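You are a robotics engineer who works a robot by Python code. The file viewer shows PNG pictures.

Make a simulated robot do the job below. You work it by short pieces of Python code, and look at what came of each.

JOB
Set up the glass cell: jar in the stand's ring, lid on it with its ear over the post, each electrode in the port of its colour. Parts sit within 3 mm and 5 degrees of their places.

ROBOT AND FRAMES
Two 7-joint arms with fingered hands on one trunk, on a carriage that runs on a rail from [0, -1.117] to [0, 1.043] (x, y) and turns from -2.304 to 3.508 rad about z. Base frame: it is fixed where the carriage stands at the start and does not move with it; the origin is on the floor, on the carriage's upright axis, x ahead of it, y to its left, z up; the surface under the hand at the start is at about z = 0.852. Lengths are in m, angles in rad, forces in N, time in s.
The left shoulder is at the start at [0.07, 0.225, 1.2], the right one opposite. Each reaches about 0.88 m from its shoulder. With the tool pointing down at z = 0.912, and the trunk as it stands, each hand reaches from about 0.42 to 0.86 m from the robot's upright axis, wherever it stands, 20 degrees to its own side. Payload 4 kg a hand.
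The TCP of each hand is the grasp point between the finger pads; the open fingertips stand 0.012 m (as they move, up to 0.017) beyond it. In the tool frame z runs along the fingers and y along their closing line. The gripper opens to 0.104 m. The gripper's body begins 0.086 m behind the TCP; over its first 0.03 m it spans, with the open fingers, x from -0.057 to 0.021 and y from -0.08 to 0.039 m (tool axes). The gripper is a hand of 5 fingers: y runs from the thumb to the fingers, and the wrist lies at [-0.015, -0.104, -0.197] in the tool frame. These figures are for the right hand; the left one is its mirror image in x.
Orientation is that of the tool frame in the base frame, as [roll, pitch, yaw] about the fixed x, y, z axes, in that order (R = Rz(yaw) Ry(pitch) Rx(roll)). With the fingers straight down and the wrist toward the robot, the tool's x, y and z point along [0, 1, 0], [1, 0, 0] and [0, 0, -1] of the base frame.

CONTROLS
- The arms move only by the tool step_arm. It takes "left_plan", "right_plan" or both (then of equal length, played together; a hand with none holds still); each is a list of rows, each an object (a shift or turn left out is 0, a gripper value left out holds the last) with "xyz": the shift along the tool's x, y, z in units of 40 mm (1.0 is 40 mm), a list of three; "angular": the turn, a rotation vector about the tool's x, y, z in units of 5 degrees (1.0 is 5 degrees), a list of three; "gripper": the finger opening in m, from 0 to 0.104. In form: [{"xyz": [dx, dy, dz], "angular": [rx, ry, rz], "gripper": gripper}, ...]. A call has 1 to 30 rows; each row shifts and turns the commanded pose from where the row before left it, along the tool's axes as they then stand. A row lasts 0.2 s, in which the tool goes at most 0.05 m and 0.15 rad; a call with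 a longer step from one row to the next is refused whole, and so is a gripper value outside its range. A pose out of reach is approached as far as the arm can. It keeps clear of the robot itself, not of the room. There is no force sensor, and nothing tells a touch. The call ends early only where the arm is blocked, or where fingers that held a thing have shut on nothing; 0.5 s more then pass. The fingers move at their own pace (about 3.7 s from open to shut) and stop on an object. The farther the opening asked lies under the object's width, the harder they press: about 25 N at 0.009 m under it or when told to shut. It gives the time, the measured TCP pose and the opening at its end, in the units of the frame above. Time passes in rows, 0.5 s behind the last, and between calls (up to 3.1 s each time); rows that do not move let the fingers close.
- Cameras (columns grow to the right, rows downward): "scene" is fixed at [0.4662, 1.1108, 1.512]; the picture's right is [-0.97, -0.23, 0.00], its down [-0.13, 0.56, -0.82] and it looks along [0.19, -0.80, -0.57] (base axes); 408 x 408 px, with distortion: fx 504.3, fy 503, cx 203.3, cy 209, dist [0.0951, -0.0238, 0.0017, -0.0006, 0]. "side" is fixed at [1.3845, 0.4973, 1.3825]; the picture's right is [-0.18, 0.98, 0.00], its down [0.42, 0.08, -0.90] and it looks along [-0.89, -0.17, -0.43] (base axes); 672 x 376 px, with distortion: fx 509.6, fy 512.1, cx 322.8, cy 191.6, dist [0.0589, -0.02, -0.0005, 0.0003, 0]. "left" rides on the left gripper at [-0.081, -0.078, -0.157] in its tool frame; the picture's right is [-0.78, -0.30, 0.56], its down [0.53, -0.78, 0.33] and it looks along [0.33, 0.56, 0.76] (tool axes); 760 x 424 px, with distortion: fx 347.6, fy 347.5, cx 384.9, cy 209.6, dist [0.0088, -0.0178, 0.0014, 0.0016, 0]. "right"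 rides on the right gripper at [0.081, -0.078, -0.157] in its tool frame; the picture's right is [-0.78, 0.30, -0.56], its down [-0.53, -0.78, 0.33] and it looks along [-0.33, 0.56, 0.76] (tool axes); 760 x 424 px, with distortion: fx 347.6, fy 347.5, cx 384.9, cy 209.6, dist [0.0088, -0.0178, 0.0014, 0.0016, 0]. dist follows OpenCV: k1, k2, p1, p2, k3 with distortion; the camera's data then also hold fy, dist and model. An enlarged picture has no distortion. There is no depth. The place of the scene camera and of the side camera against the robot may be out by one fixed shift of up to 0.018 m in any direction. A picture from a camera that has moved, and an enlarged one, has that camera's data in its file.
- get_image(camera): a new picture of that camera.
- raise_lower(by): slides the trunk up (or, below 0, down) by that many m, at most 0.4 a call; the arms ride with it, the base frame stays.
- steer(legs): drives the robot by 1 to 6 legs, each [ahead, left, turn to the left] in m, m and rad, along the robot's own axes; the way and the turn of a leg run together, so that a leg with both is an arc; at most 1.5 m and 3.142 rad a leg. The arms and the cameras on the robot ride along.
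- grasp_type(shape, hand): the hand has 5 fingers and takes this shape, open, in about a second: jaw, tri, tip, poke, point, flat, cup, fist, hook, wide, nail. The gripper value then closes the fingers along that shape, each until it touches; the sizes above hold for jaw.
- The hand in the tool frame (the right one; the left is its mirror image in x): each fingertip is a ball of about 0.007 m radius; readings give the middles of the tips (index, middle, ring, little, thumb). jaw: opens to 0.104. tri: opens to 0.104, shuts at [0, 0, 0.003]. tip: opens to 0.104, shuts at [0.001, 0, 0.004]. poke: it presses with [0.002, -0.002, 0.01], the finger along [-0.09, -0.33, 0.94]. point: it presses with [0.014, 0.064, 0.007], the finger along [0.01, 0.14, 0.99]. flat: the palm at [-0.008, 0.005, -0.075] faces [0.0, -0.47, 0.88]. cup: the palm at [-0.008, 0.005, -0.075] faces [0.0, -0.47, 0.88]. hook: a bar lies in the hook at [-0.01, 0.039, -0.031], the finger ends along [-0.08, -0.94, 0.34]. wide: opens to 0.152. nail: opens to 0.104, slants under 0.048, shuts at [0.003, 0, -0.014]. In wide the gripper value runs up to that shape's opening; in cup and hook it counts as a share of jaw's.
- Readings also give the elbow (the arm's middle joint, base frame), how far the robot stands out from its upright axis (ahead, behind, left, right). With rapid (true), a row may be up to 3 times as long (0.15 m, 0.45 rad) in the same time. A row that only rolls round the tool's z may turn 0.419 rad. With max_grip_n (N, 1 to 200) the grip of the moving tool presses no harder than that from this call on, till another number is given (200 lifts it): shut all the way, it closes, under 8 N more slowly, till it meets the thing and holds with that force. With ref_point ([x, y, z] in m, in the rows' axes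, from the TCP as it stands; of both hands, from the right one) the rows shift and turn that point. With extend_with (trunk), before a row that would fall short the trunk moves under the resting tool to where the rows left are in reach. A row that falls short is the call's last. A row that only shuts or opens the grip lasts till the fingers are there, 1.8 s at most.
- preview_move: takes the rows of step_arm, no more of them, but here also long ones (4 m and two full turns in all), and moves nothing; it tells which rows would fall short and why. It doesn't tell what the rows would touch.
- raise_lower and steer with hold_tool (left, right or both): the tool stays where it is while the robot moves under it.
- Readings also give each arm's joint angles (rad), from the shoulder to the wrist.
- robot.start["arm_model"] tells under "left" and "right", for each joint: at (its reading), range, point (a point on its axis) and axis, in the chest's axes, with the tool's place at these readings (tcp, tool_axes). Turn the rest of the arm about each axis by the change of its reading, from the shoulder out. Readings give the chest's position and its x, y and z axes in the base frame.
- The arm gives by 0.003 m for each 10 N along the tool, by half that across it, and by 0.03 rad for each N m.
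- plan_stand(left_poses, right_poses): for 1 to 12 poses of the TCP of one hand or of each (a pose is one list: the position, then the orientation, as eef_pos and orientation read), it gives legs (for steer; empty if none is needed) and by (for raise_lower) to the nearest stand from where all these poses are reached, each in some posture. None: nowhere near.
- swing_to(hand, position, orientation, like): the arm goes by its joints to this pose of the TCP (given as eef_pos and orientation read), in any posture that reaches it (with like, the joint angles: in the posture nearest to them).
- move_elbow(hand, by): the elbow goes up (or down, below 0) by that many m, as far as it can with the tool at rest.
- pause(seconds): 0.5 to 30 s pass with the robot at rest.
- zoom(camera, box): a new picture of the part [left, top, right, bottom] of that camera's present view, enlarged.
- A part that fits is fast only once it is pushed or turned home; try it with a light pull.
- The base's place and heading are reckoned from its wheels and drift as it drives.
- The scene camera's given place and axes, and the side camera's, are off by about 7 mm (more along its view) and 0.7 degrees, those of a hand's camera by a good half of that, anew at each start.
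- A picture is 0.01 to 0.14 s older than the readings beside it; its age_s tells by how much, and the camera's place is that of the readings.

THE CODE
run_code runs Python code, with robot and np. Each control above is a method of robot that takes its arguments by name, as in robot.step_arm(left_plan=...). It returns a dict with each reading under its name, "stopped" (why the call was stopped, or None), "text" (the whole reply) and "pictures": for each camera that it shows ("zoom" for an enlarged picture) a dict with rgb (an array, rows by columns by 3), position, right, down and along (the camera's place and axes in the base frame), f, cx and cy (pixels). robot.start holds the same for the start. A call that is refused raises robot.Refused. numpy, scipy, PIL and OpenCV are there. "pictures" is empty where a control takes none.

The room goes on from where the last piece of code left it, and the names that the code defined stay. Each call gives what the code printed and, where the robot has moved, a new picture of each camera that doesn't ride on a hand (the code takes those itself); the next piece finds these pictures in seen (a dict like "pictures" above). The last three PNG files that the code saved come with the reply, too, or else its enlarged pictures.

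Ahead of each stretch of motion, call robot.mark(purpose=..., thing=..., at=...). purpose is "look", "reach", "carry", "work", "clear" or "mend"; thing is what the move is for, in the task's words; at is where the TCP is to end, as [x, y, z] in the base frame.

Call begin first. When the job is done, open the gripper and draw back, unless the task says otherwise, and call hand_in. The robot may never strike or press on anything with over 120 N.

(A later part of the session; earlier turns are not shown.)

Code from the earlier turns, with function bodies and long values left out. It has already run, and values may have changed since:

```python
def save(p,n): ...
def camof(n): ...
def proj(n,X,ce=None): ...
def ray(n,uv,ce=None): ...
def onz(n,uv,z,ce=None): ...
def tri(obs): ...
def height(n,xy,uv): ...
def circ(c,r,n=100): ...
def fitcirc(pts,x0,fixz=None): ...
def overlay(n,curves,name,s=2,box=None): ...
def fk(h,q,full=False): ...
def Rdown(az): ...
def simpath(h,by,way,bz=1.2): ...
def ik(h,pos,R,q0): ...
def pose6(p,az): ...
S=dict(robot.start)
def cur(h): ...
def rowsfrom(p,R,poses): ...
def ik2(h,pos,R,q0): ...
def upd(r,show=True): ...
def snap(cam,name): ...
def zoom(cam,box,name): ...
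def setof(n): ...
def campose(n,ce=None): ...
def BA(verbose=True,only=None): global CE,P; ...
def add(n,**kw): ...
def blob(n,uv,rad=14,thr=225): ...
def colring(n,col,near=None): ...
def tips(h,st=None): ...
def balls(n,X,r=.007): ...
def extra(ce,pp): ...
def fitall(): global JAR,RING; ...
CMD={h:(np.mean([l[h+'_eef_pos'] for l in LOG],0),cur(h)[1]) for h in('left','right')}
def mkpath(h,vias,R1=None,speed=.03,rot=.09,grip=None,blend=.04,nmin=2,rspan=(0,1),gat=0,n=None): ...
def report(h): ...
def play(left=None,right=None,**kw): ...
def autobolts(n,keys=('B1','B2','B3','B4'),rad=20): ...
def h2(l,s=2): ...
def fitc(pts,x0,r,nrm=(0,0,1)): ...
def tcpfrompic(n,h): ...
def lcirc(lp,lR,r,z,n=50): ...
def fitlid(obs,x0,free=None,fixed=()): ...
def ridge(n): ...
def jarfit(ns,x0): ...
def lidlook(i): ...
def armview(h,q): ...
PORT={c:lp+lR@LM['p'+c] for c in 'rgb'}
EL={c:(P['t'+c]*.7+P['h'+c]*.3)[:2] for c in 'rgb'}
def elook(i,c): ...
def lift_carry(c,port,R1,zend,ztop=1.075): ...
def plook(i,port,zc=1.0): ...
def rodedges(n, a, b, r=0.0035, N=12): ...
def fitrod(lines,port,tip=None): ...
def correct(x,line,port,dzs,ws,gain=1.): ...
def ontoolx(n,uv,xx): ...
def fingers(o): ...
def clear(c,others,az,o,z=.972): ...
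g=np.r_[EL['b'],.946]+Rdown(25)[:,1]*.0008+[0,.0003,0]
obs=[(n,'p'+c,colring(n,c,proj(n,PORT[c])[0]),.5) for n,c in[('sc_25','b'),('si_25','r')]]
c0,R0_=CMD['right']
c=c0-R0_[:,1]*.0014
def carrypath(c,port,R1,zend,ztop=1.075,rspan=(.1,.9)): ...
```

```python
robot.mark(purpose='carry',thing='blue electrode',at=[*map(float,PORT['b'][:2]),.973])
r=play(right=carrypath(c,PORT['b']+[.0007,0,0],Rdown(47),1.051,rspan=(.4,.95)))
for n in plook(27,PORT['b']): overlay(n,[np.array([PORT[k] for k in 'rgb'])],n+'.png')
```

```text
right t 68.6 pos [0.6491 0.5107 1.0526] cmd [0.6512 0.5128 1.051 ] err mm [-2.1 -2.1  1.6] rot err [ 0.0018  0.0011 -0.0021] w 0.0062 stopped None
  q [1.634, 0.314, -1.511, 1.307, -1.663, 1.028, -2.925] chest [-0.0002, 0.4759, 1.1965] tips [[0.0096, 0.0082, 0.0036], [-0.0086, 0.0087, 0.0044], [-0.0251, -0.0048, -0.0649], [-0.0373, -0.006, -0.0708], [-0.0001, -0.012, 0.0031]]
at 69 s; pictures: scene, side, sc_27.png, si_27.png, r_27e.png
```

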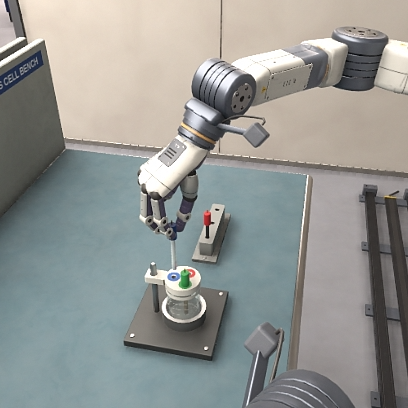

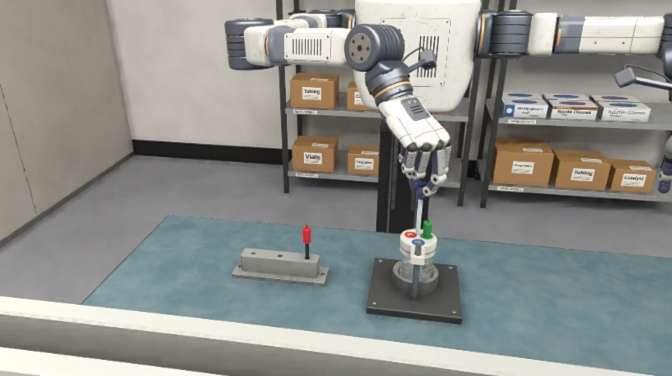

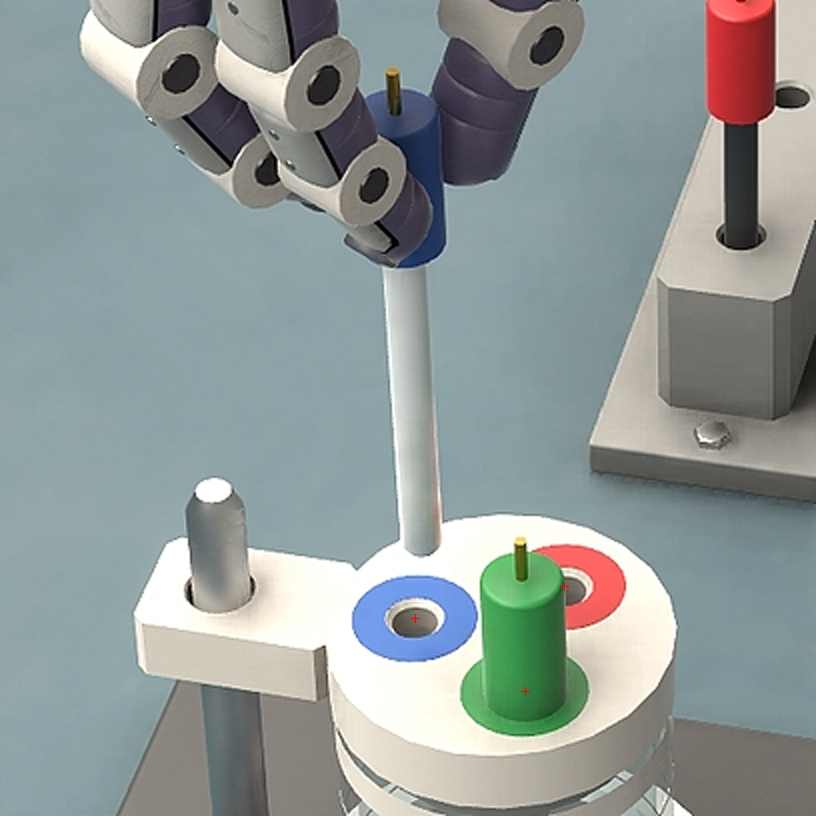

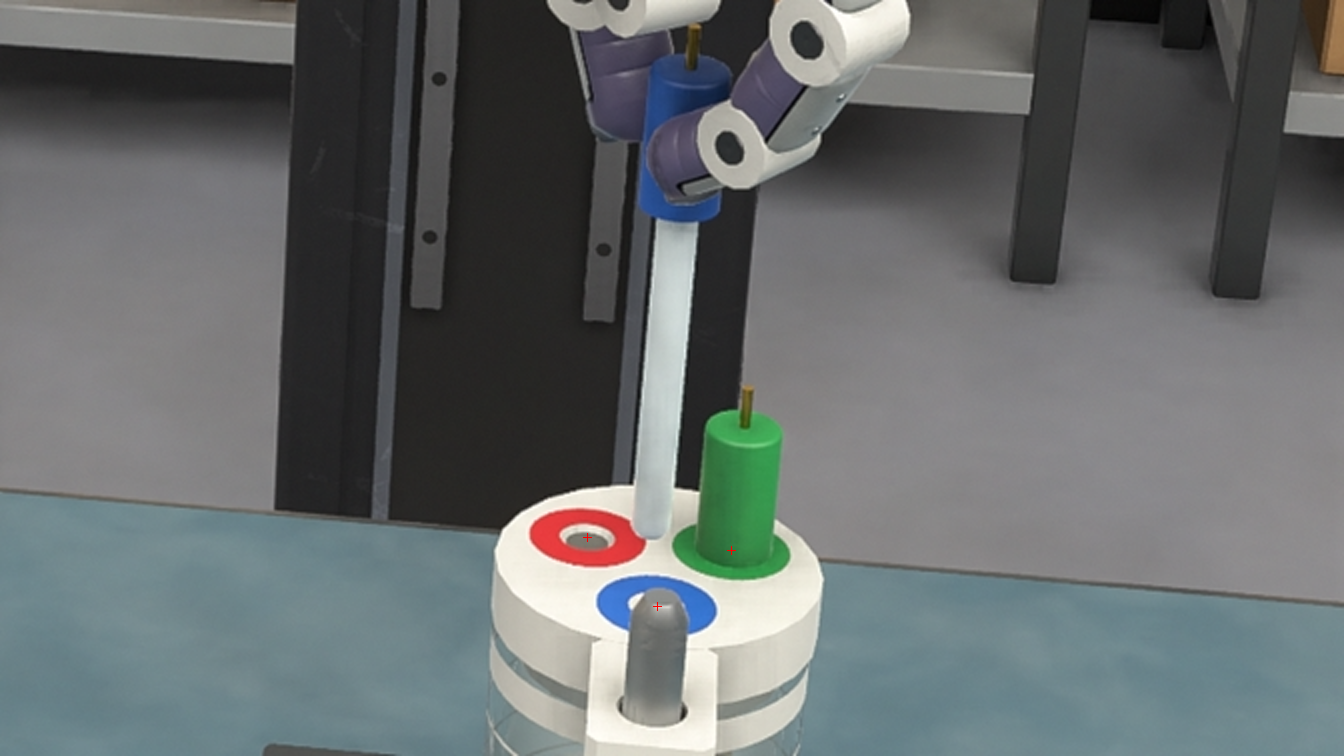

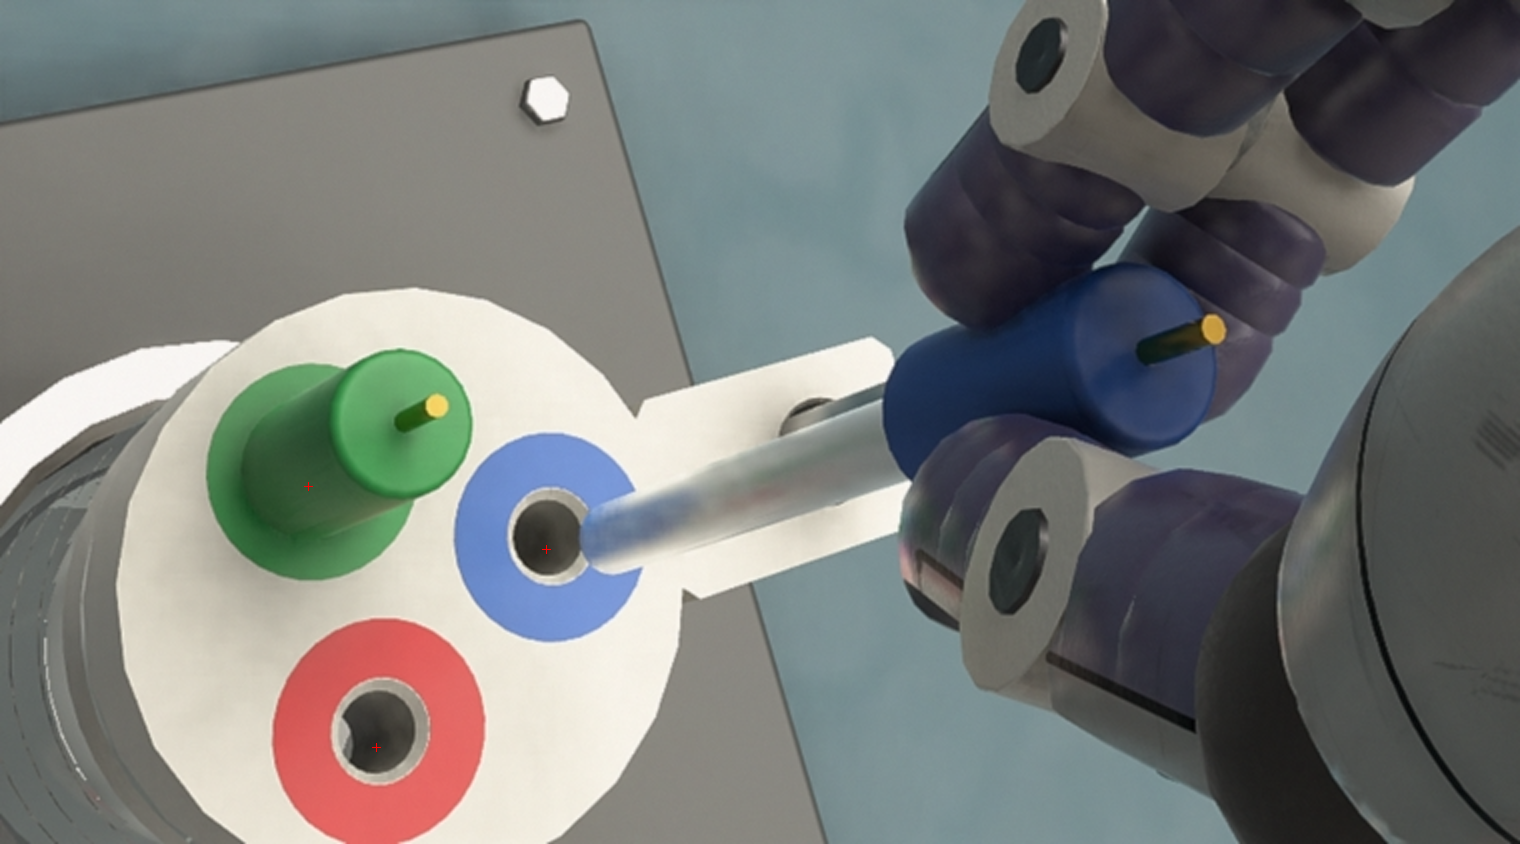

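```python
L={'sc_27':rodedges('sc_27',*h2([(405,278),(420,520)])),'si_27':rodedges('si_27',*h2([(676,232),(656.5,475)]))}
x,line=fitrod(L,PORT['b'],[('sc_27',h2([(391.5,72)])[0]),('si_27',h2([(695,28)])[0]),('si_27',h2([(651.5,532)])[0])])
print('green pin',tri([('sc_27',h2([(520,541)])[0]),('si_27',h2([(748,389)])[0])]),PORT['g'])
r=correct(x,line,PORT['b'],[.003,.007,.0105,.012],[.4,.8,1,1])
for n in plook(28,PORT['b'],.99): overlay(n,[np.array([PORT[k] for k in 'rgb'])],n+'.png')
```

```text
at port level, off mm [-1.1749 -2.5517] slope [0.0105 0.0025] rms 0.2268502706539903
 z 1.0665999999999816
 z 1.0671999999999815
 z 0.9671999999999926
green pin [0.6275 0.5263 0.9864] [0.6276 0.5259 0.9526]
shift [0.0001 0.0023 0.    ] rot [ 0.0025 -0.0105  0.    ]
right t 69.7 pos [0.6505 0.5143 1.0393] cmd [0.6513 0.5151 1.039 ] err mm [-0.8 -0.8  0.3] rot err [ 0.0039  0.0004 -0.0041] w 0.0062 stopped None
  q [1.616, 0.309, -1.522, 1.311, -1.688, 1.0, -2.913] chest [-0.0001, 0.476, 1.1965] tips [[0.0096, 0.0082, 0.0036], [-0.0086, 0.0087, 0.0044], [-0.0251, -0.0048, -0.0649], [-0.0373, -0.006, -0.0708], [-0.0001, -0.012, 0.0031]]
at 70 s; pictures: scene, side, sc_28.png, si_28.png, r_28e.png
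```

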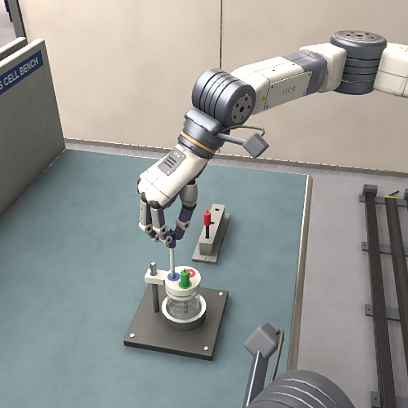

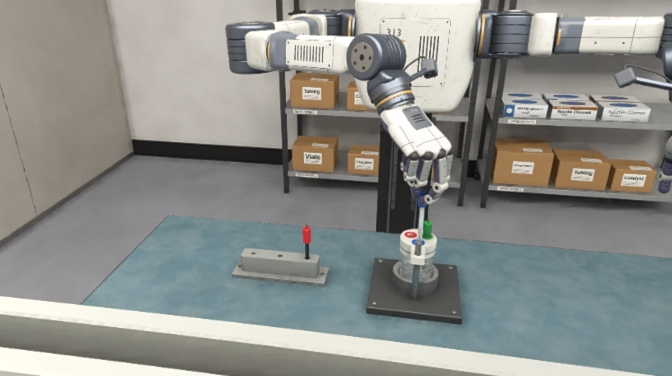

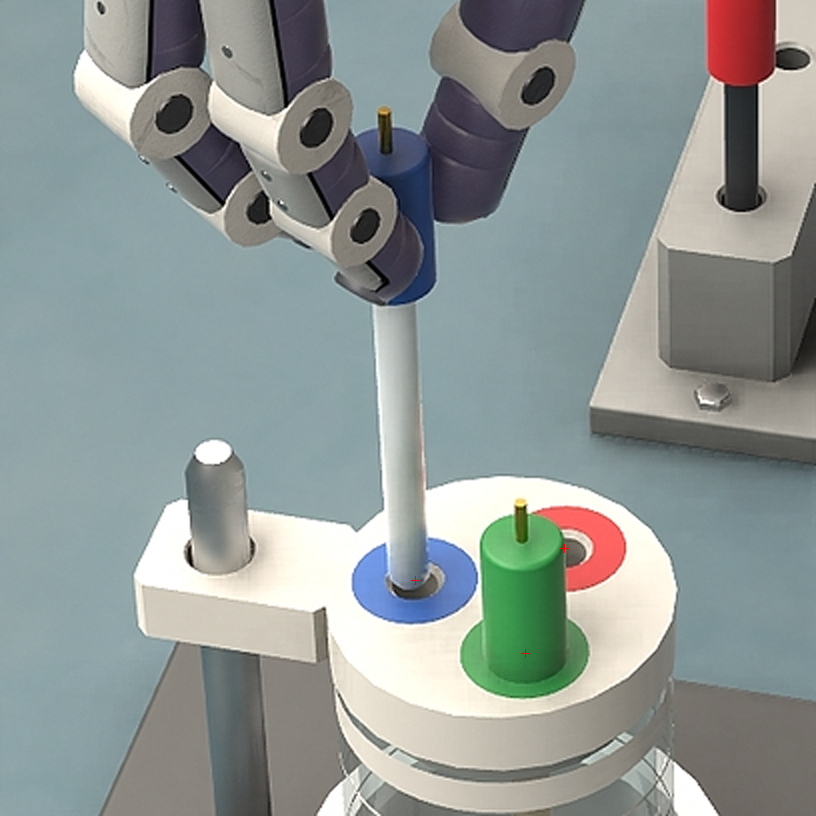

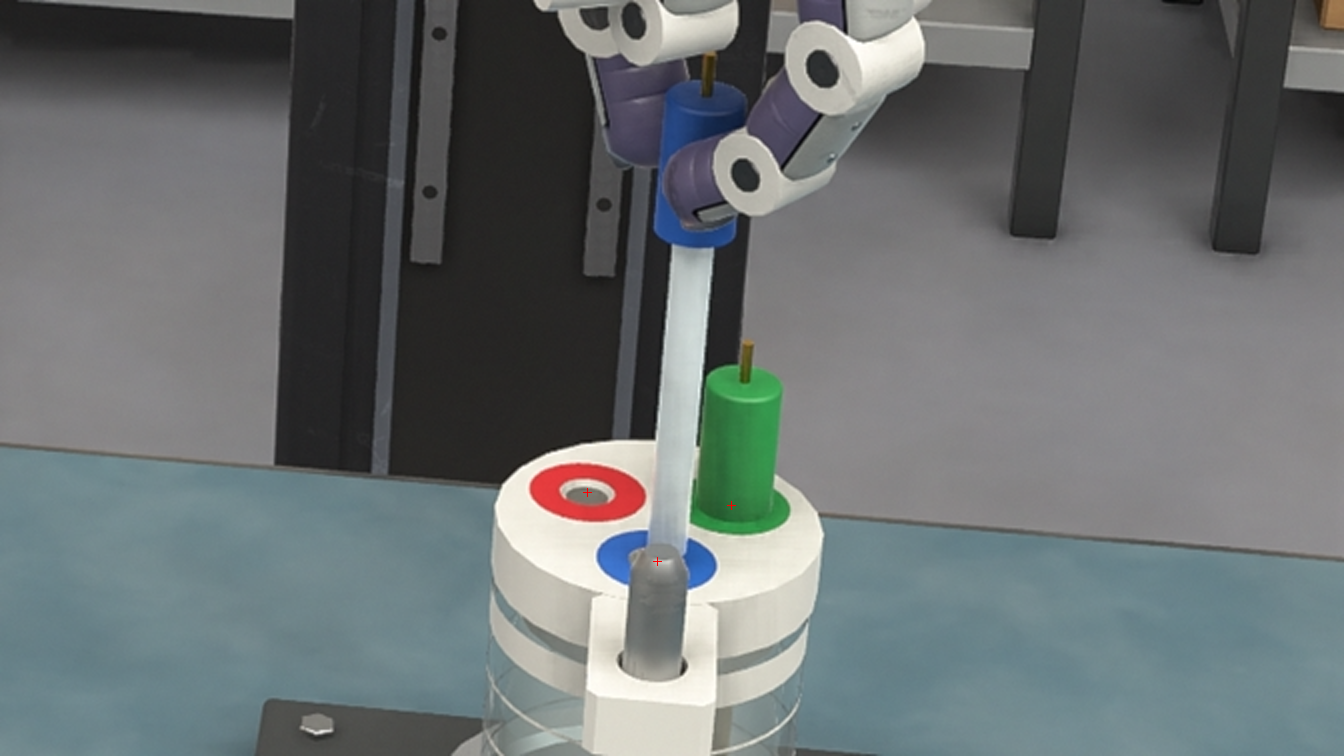

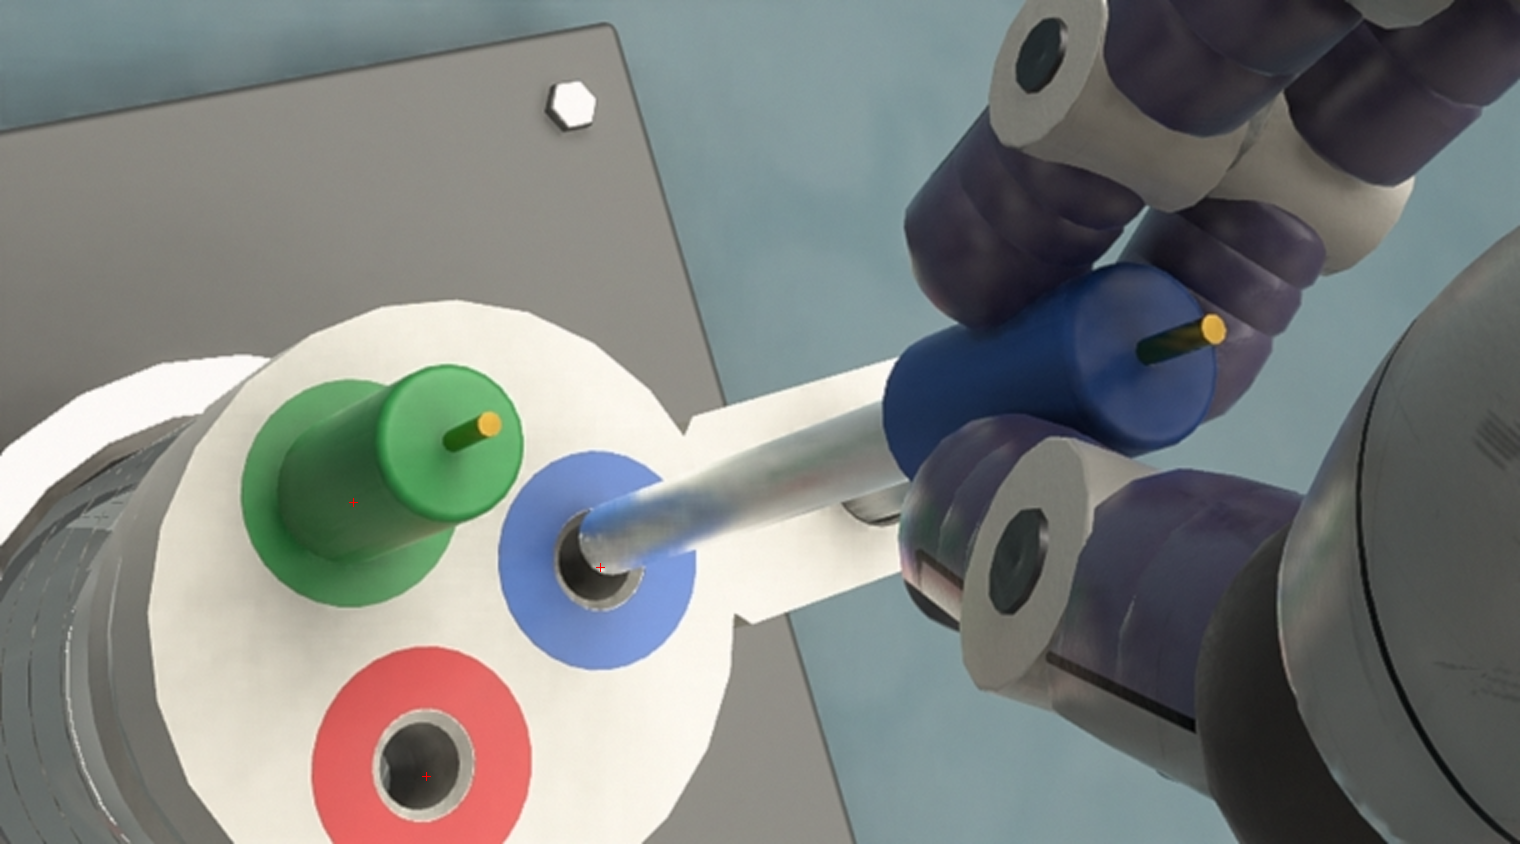

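```python
L={'sc_28':rodedges('sc_28',*h2([(394.5,315),(406,520)])),'si_28':rodedges('si_28',*h2([(691.5,258),(678,430)]))}
x,line=fitrod(L,PORT['b'],[('sc_28',h2([(383.5,110)])[0])])
c0,R0_=CMD['right'];d=np.r_[PORT['b'][:2]-x[:2],0]*1.15
r=play(right=[(c0+d-[0,0,dz],R0_,None) for dz in[0,.0005,.002,.005,.009]])
for n in plook(29,PORT['b'],.98): overlay(n,[np.array([PORT[k] for k in 'rgb'])],n+'.png')
```

```text
at port level, off mm [0.7462 1.2997] slope [0.0013 0.0008] rms 0.2107378005571227
 z 1.053999999999983
right t 71.2 pos [0.6491 0.513  1.03  ] cmd [0.6504 0.5136 1.03  ] err mm [-1.3 -0.6  0. ] rot err [ 0.0039  0.0004 -0.0041] w 0.0062 stopped None
  q [1.604, 0.318, -1.529, 1.321, -1.7, 0.988, -2.908] chest [-0.0002, 0.4761, 1.1965] tips [[0.0096, 0.0082, 0.0036], [-0.0086, 0.0087, 0.0044], [-0.0251, -0.0048, -0.0649], [-0.0373, -0.006, -0.0708], [-0.0001, -0.012, 0.0031]]
at 71 s; pictures: scene, side, sc_29.png, si_29.png, r_29e.png
```

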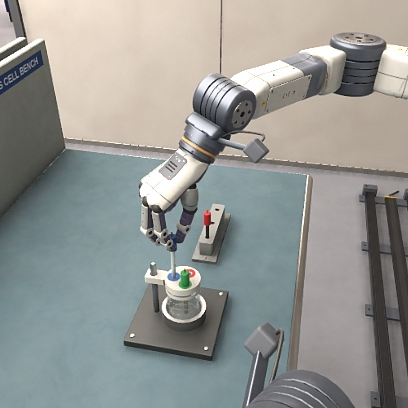

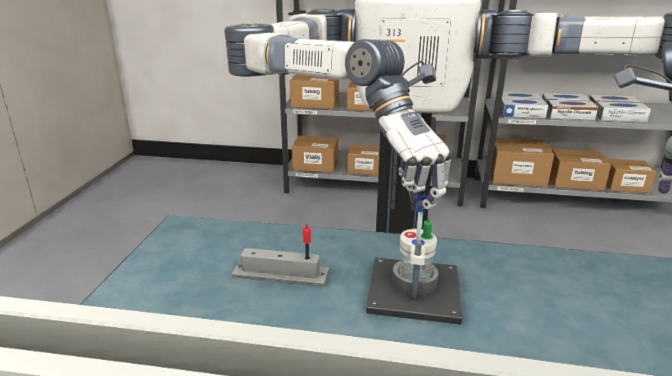

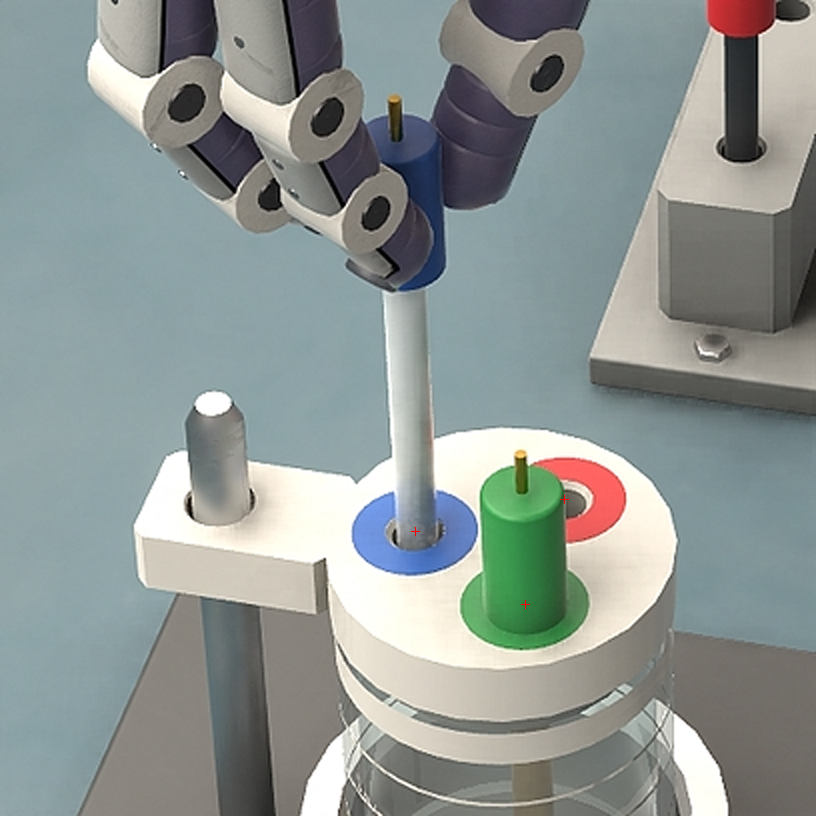

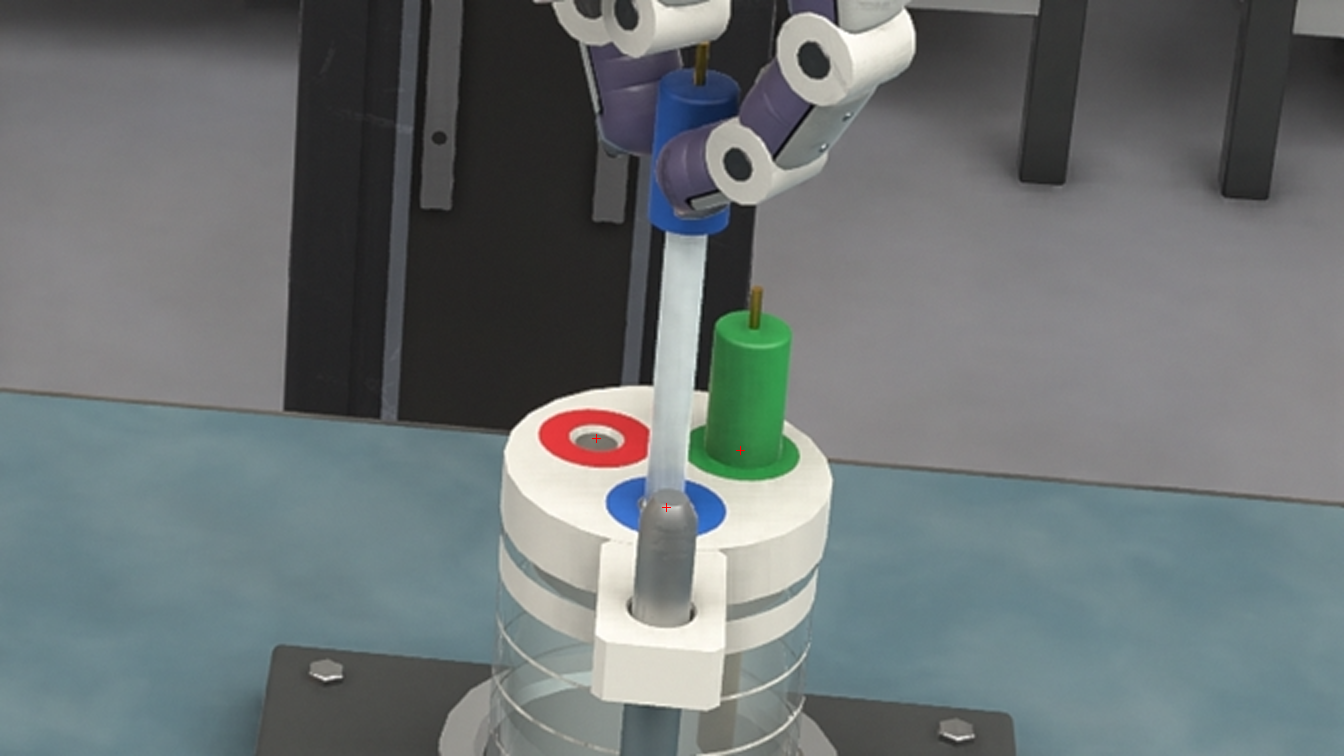

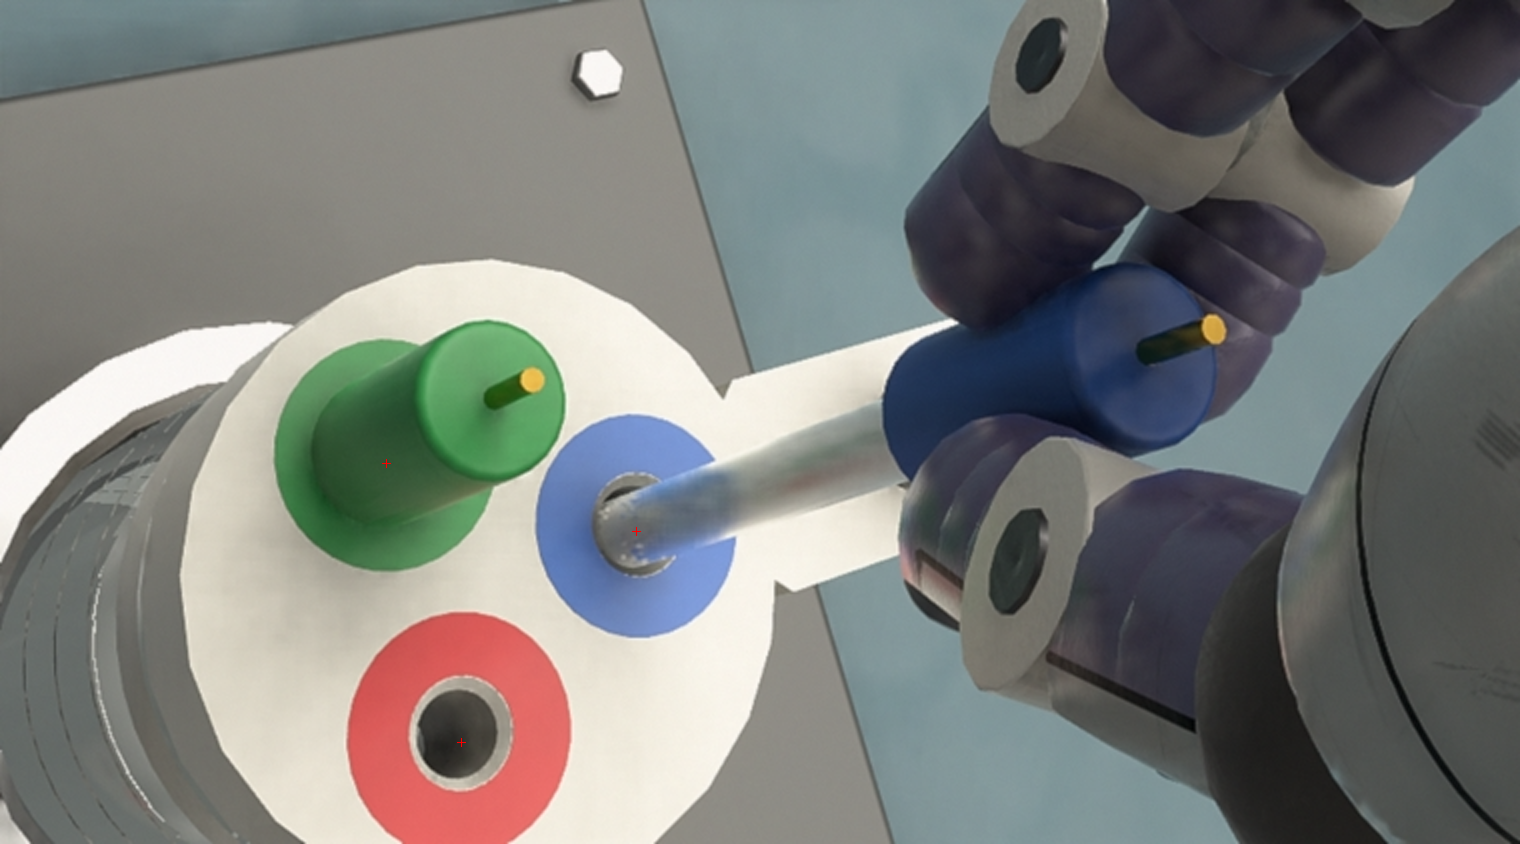

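```python
c0,R0_=CMD['right']
r=play(right=mkpath('right',[[c0[0]+.0001,c0[1]-.0003,.9709]],n=9))
for n in plook(30,PORT['b'],.96): overlay(n,[np.array([PORT[k] for k in 'rgb']+[PORT[k]+[0,0,.0338] for k in 'gb'])],n+'.png')
```

```text
right t 73.4 pos [0.6495 0.5143 0.9722] cmd [0.6505 0.5133 0.9709] err mm [-1.   1.   1.3] rot err [ 0.0039  0.0004 -0.0041] w 0.0062 stopped None
  q [1.515, 0.314, -1.573, 1.316, -1.772, 0.899, -2.894] chest [-0.0003, 0.476, 1.1965] tips [[0.0096, 0.0082, 0.0036], [-0.0086, 0.0087, 0.0044], [-0.0251, -0.0048, -0.0649], [-0.0373, -0.006, -0.0708], [-0.0001, -0.012, 0.0031]]
at 73 s; pictures: scene, side, sc_30.png, si_30.png, r_30e.png
```

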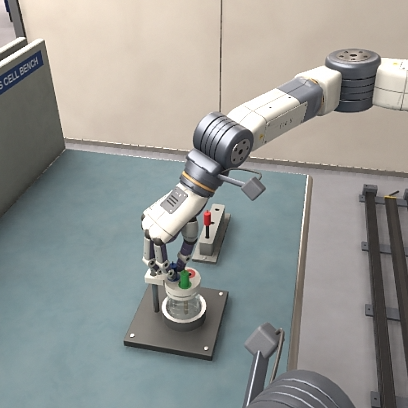

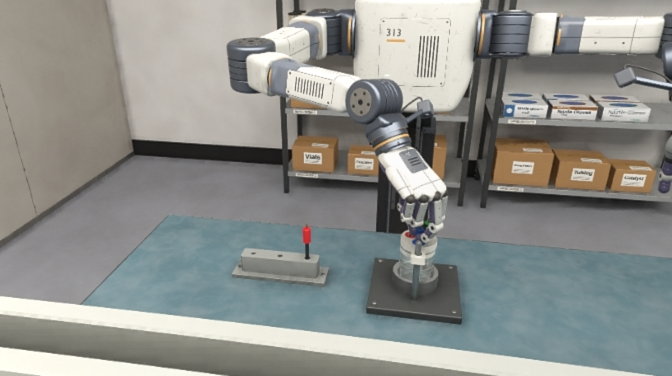

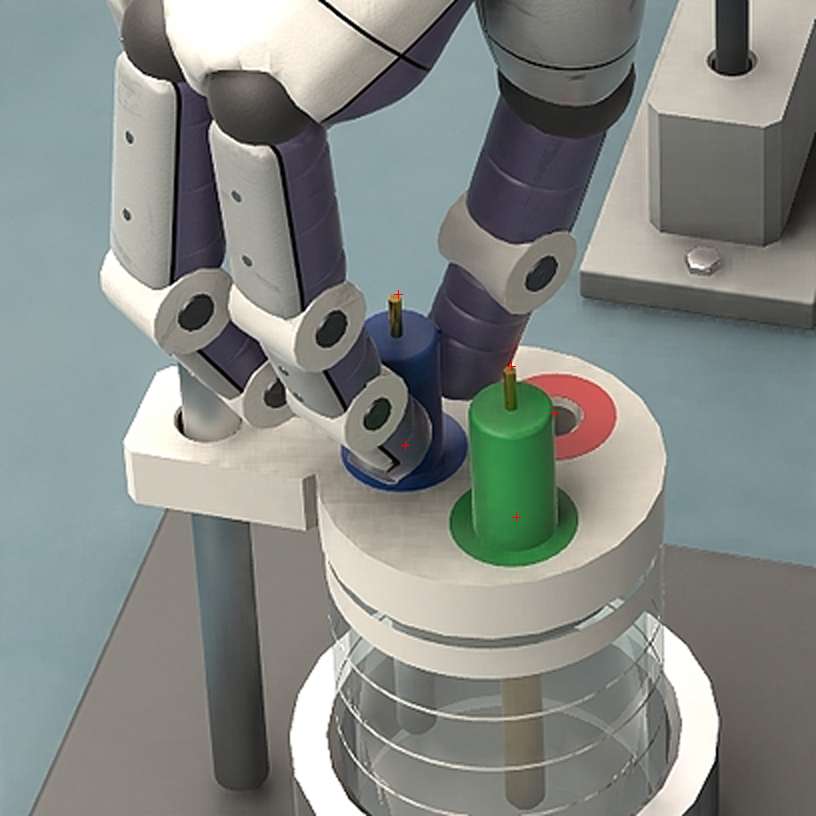

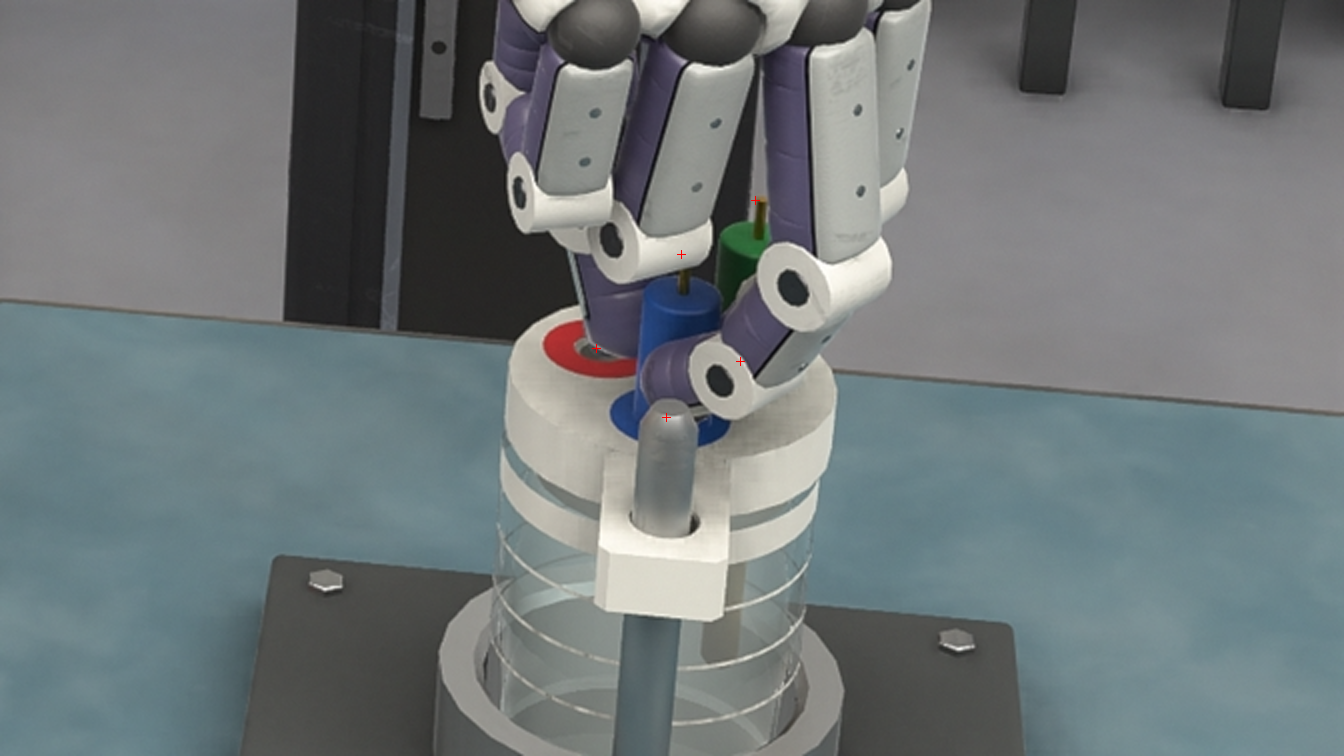

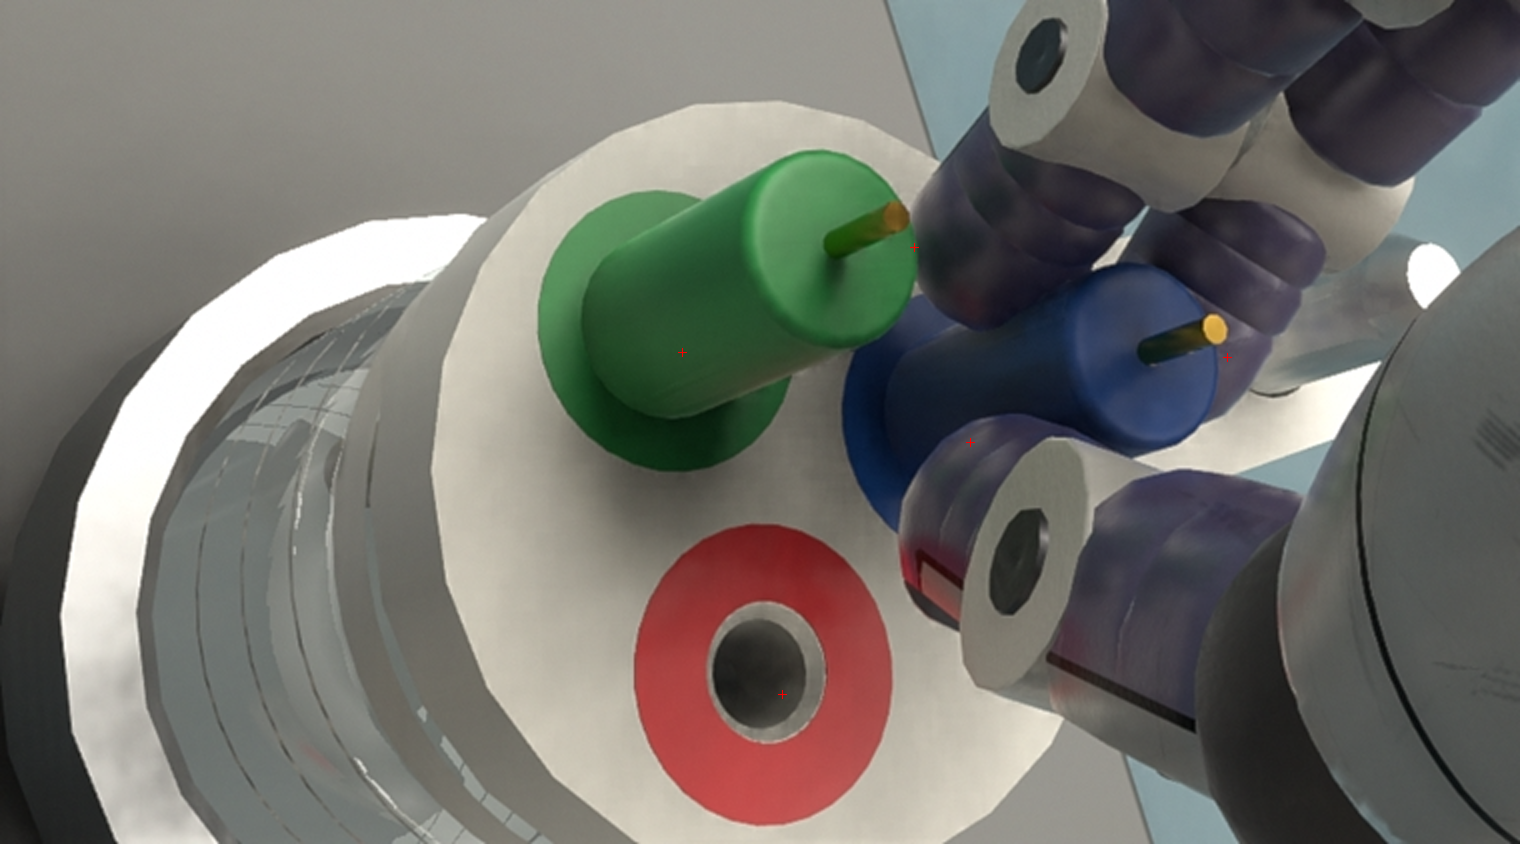

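```python
c0,R0_=CMD['right']
robot.mark(purpose='clear',thing='blue electrode',at=[float(c0[0]),float(c0[1]),1.02])
r=play(right=[(c0,R0_,.022)])
g=np.r_[EL['r'],.9485]+[0,.0003,0]
robot.mark(purpose='reach',thing='red electrode',at=g.tolist())
r=play(right=mkpath('right',[[c0[0],c0[1],1.028],[g[0],g[1],1.008],g],Rdown(-20),speed=.028,rot=.12,rspan=(.15,.85),blend=.025,grip=.03,gat=.2))
for n in elook(31,g): overlay(n,balls(n,tips('right')[[0,1,4]])+[circ([*EL['r'],.9521],.007,20)],n+'.png')
```

```text
right t 74.8 pos [0.6505 0.5149 0.9709] cmd [0.6505 0.5133 0.9709] err mm [-0.   1.6  0. ] rot err [ 0.0039  0.0004 -0.0041] w 0.0225 stopped None
  q [1.515, 0.314, -1.573, 1.316, -1.772, 0.899, -2.894] chest [-0.0002, 0.4761, 1.1965] tips [[0.0087, 0.0183, 0.0039], [-0.0094, 0.0179, 0.0041], [-0.0257, -0.0071, -0.0575], [-0.0364, -0.0077, -0.0639], [-0.0002, -0.019, 0.0033]]
right t 79.0 pos [0.6343 0.3227 0.9491] cmd [0.6354 0.3224 0.9485] err mm [-1.1  0.3  0.6] rot err [ 0.0073 -0.0033  0.0043] w 0.0289 stopped None
  q [1.581, 0.609, -1.728, 1.679, -2.234, 1.354, -1.595] chest [-0.0005, 0.4758, 1.1954] tips [[0.0097, 0.0222, 0.0034], [-0.0088, 0.0218, 0.0042], [-0.0251, -0.0066, -0.0544], [-0.0361, -0.0075, -0.0623], [0.0003, -0.0224, 0.003]]
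at 79 s; pictures: scene, side, sc_31.png, si_31.png, r_31e.png
```

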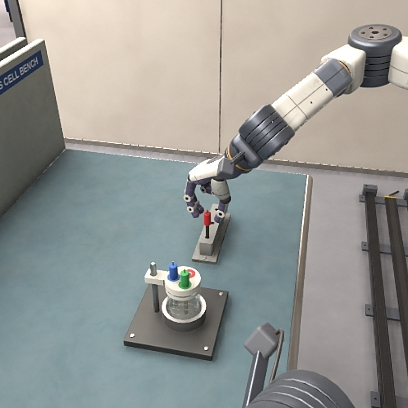

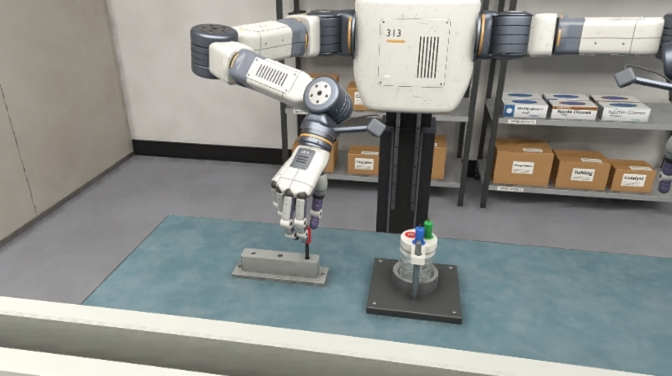

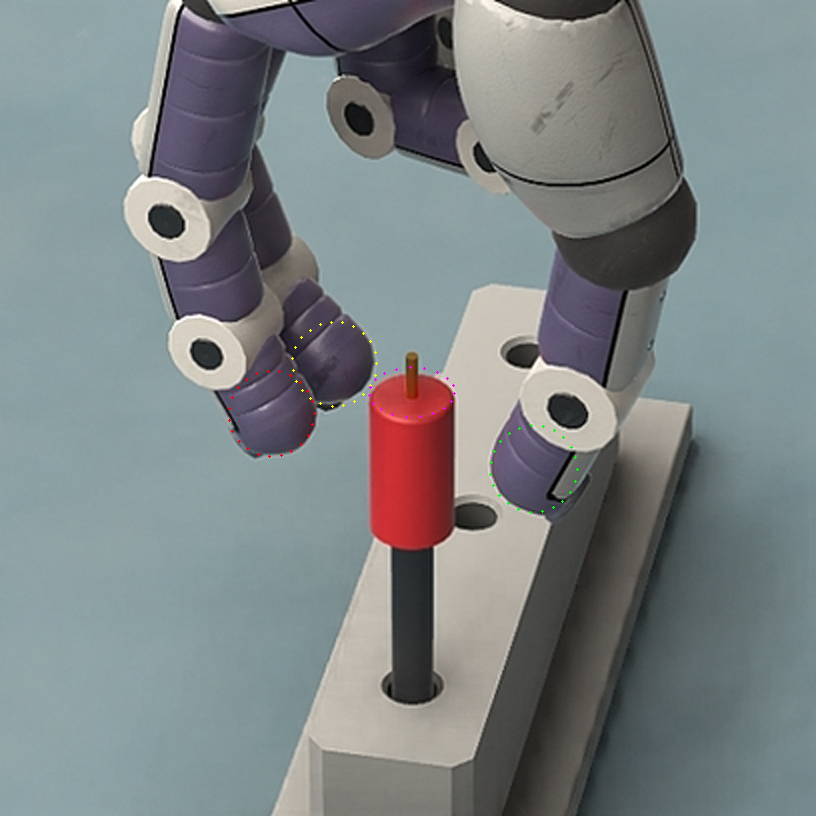

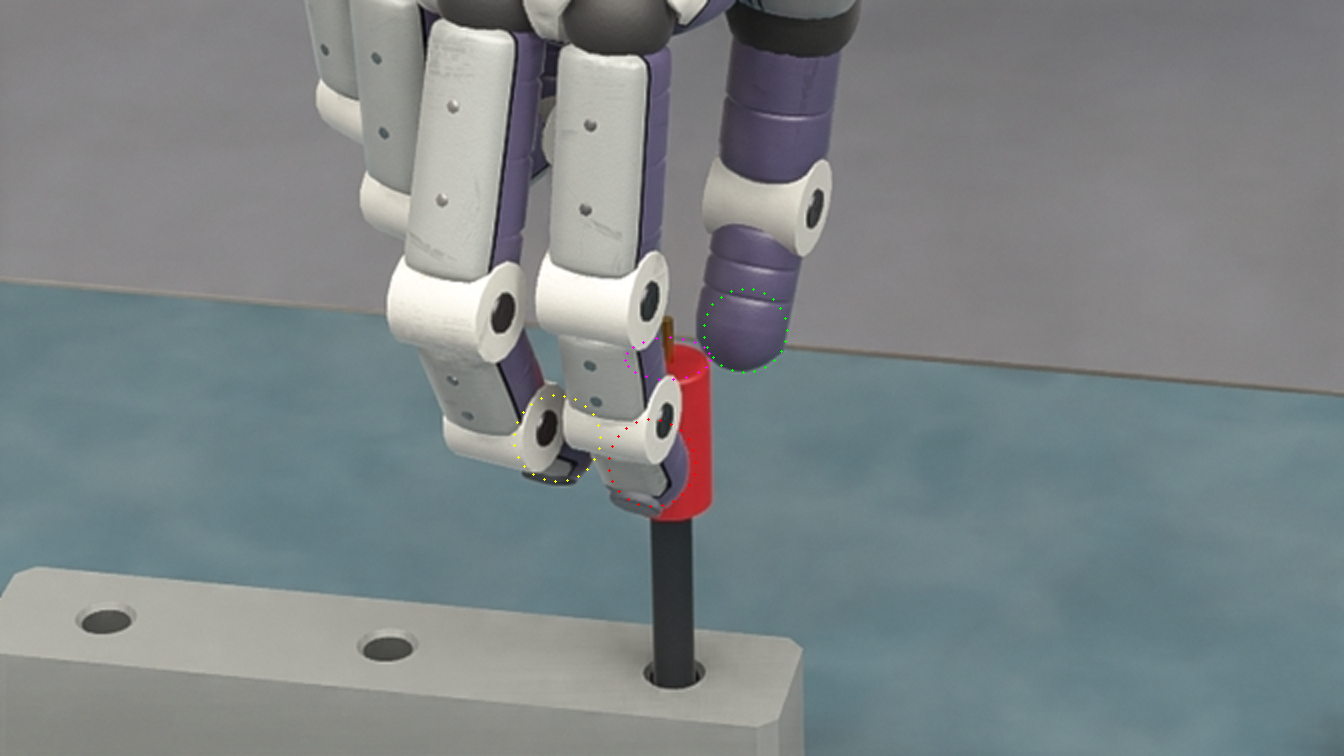

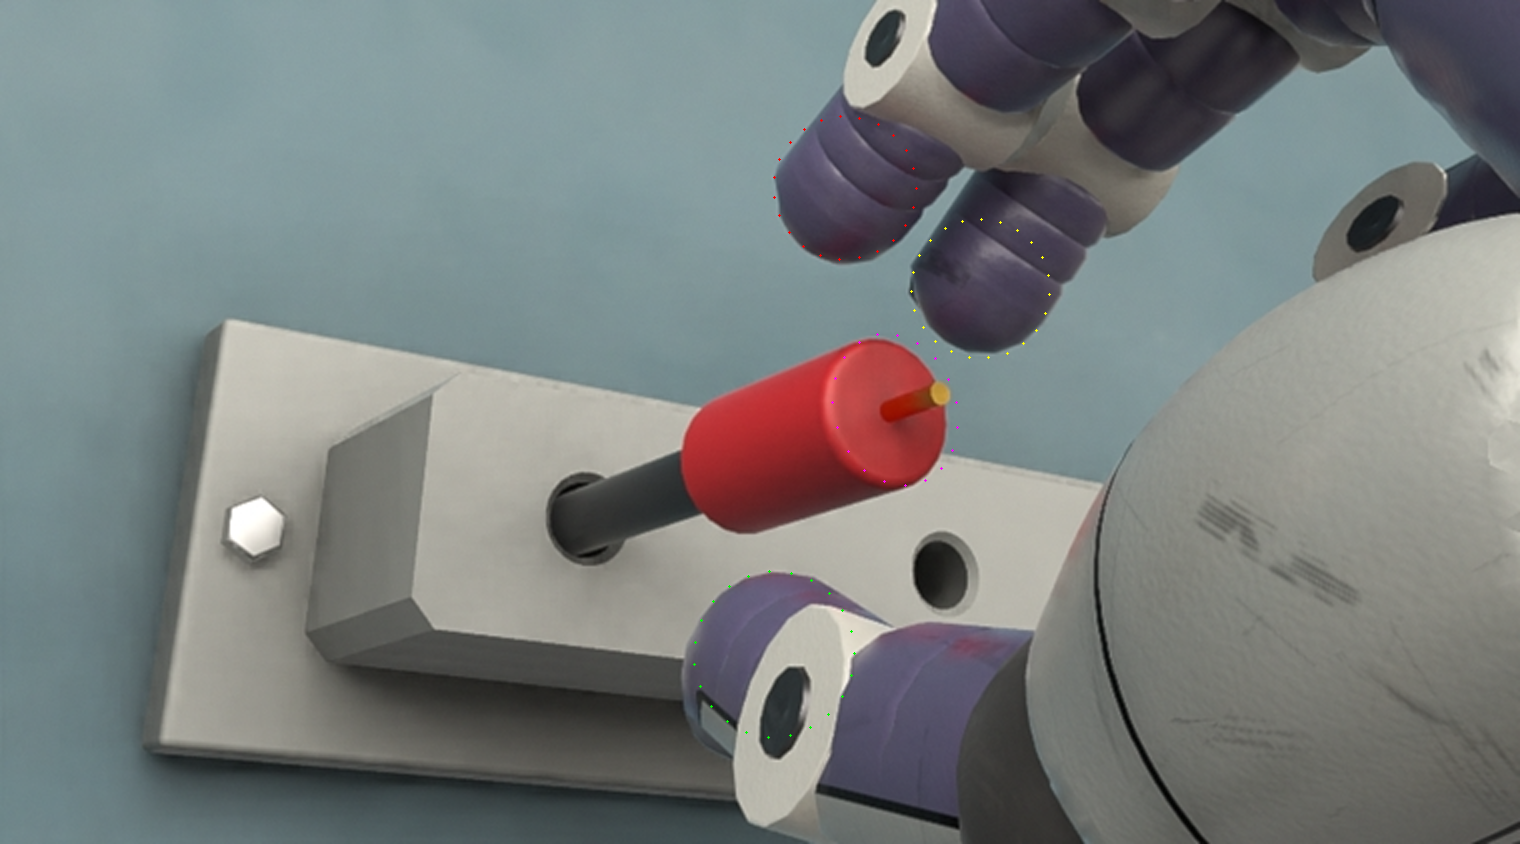

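```python
r=play(right=[(*CMD['right'],0.0)],max_grip_n=10)
zoom('right',[290,200,450,340],'r_32e')
zoom('scene',[145,248,215,318],'sc_32');zoom('side',[385,210,455,273],'si_32')
print((onz('si_32',colring('si_32','r',proj('si_32',PORT['r'])[0]),.9526)-PORT['r'])*1e3)
for n in['sc_32','si_32']: overlay(n,[np.array([PORT[k] for k in 'rgb']+[PORT[k]+[0,0,.0338] for k in 'gb'])],n+'.png')
```

```text
right t 80.8 pos [0.6344 0.3225 0.9488] cmd [0.6354 0.3224 0.9485] err mm [-1.   0.1  0.3] rot err [ 0.0077 -0.0022  0.0043] w 0.0038 stopped None
  q [1.581, 0.609, -1.728, 1.679, -2.234, 1.354, -1.597] chest [-0.0005, 0.4758, 1.1953] tips [[0.01, 0.0059, 0.0047], [-0.0088, 0.0088, 0.0048], [-0.0249, -0.0067, -0.06], [-0.0363, -0.0077, -0.0654], [0.0001, -0.0119, 0.0031]]
[-0.2281 -0.3075  0.032 ]
at 81 s; pictures: scene, side, r_32e.png, sc_32.png, si_32.png
```

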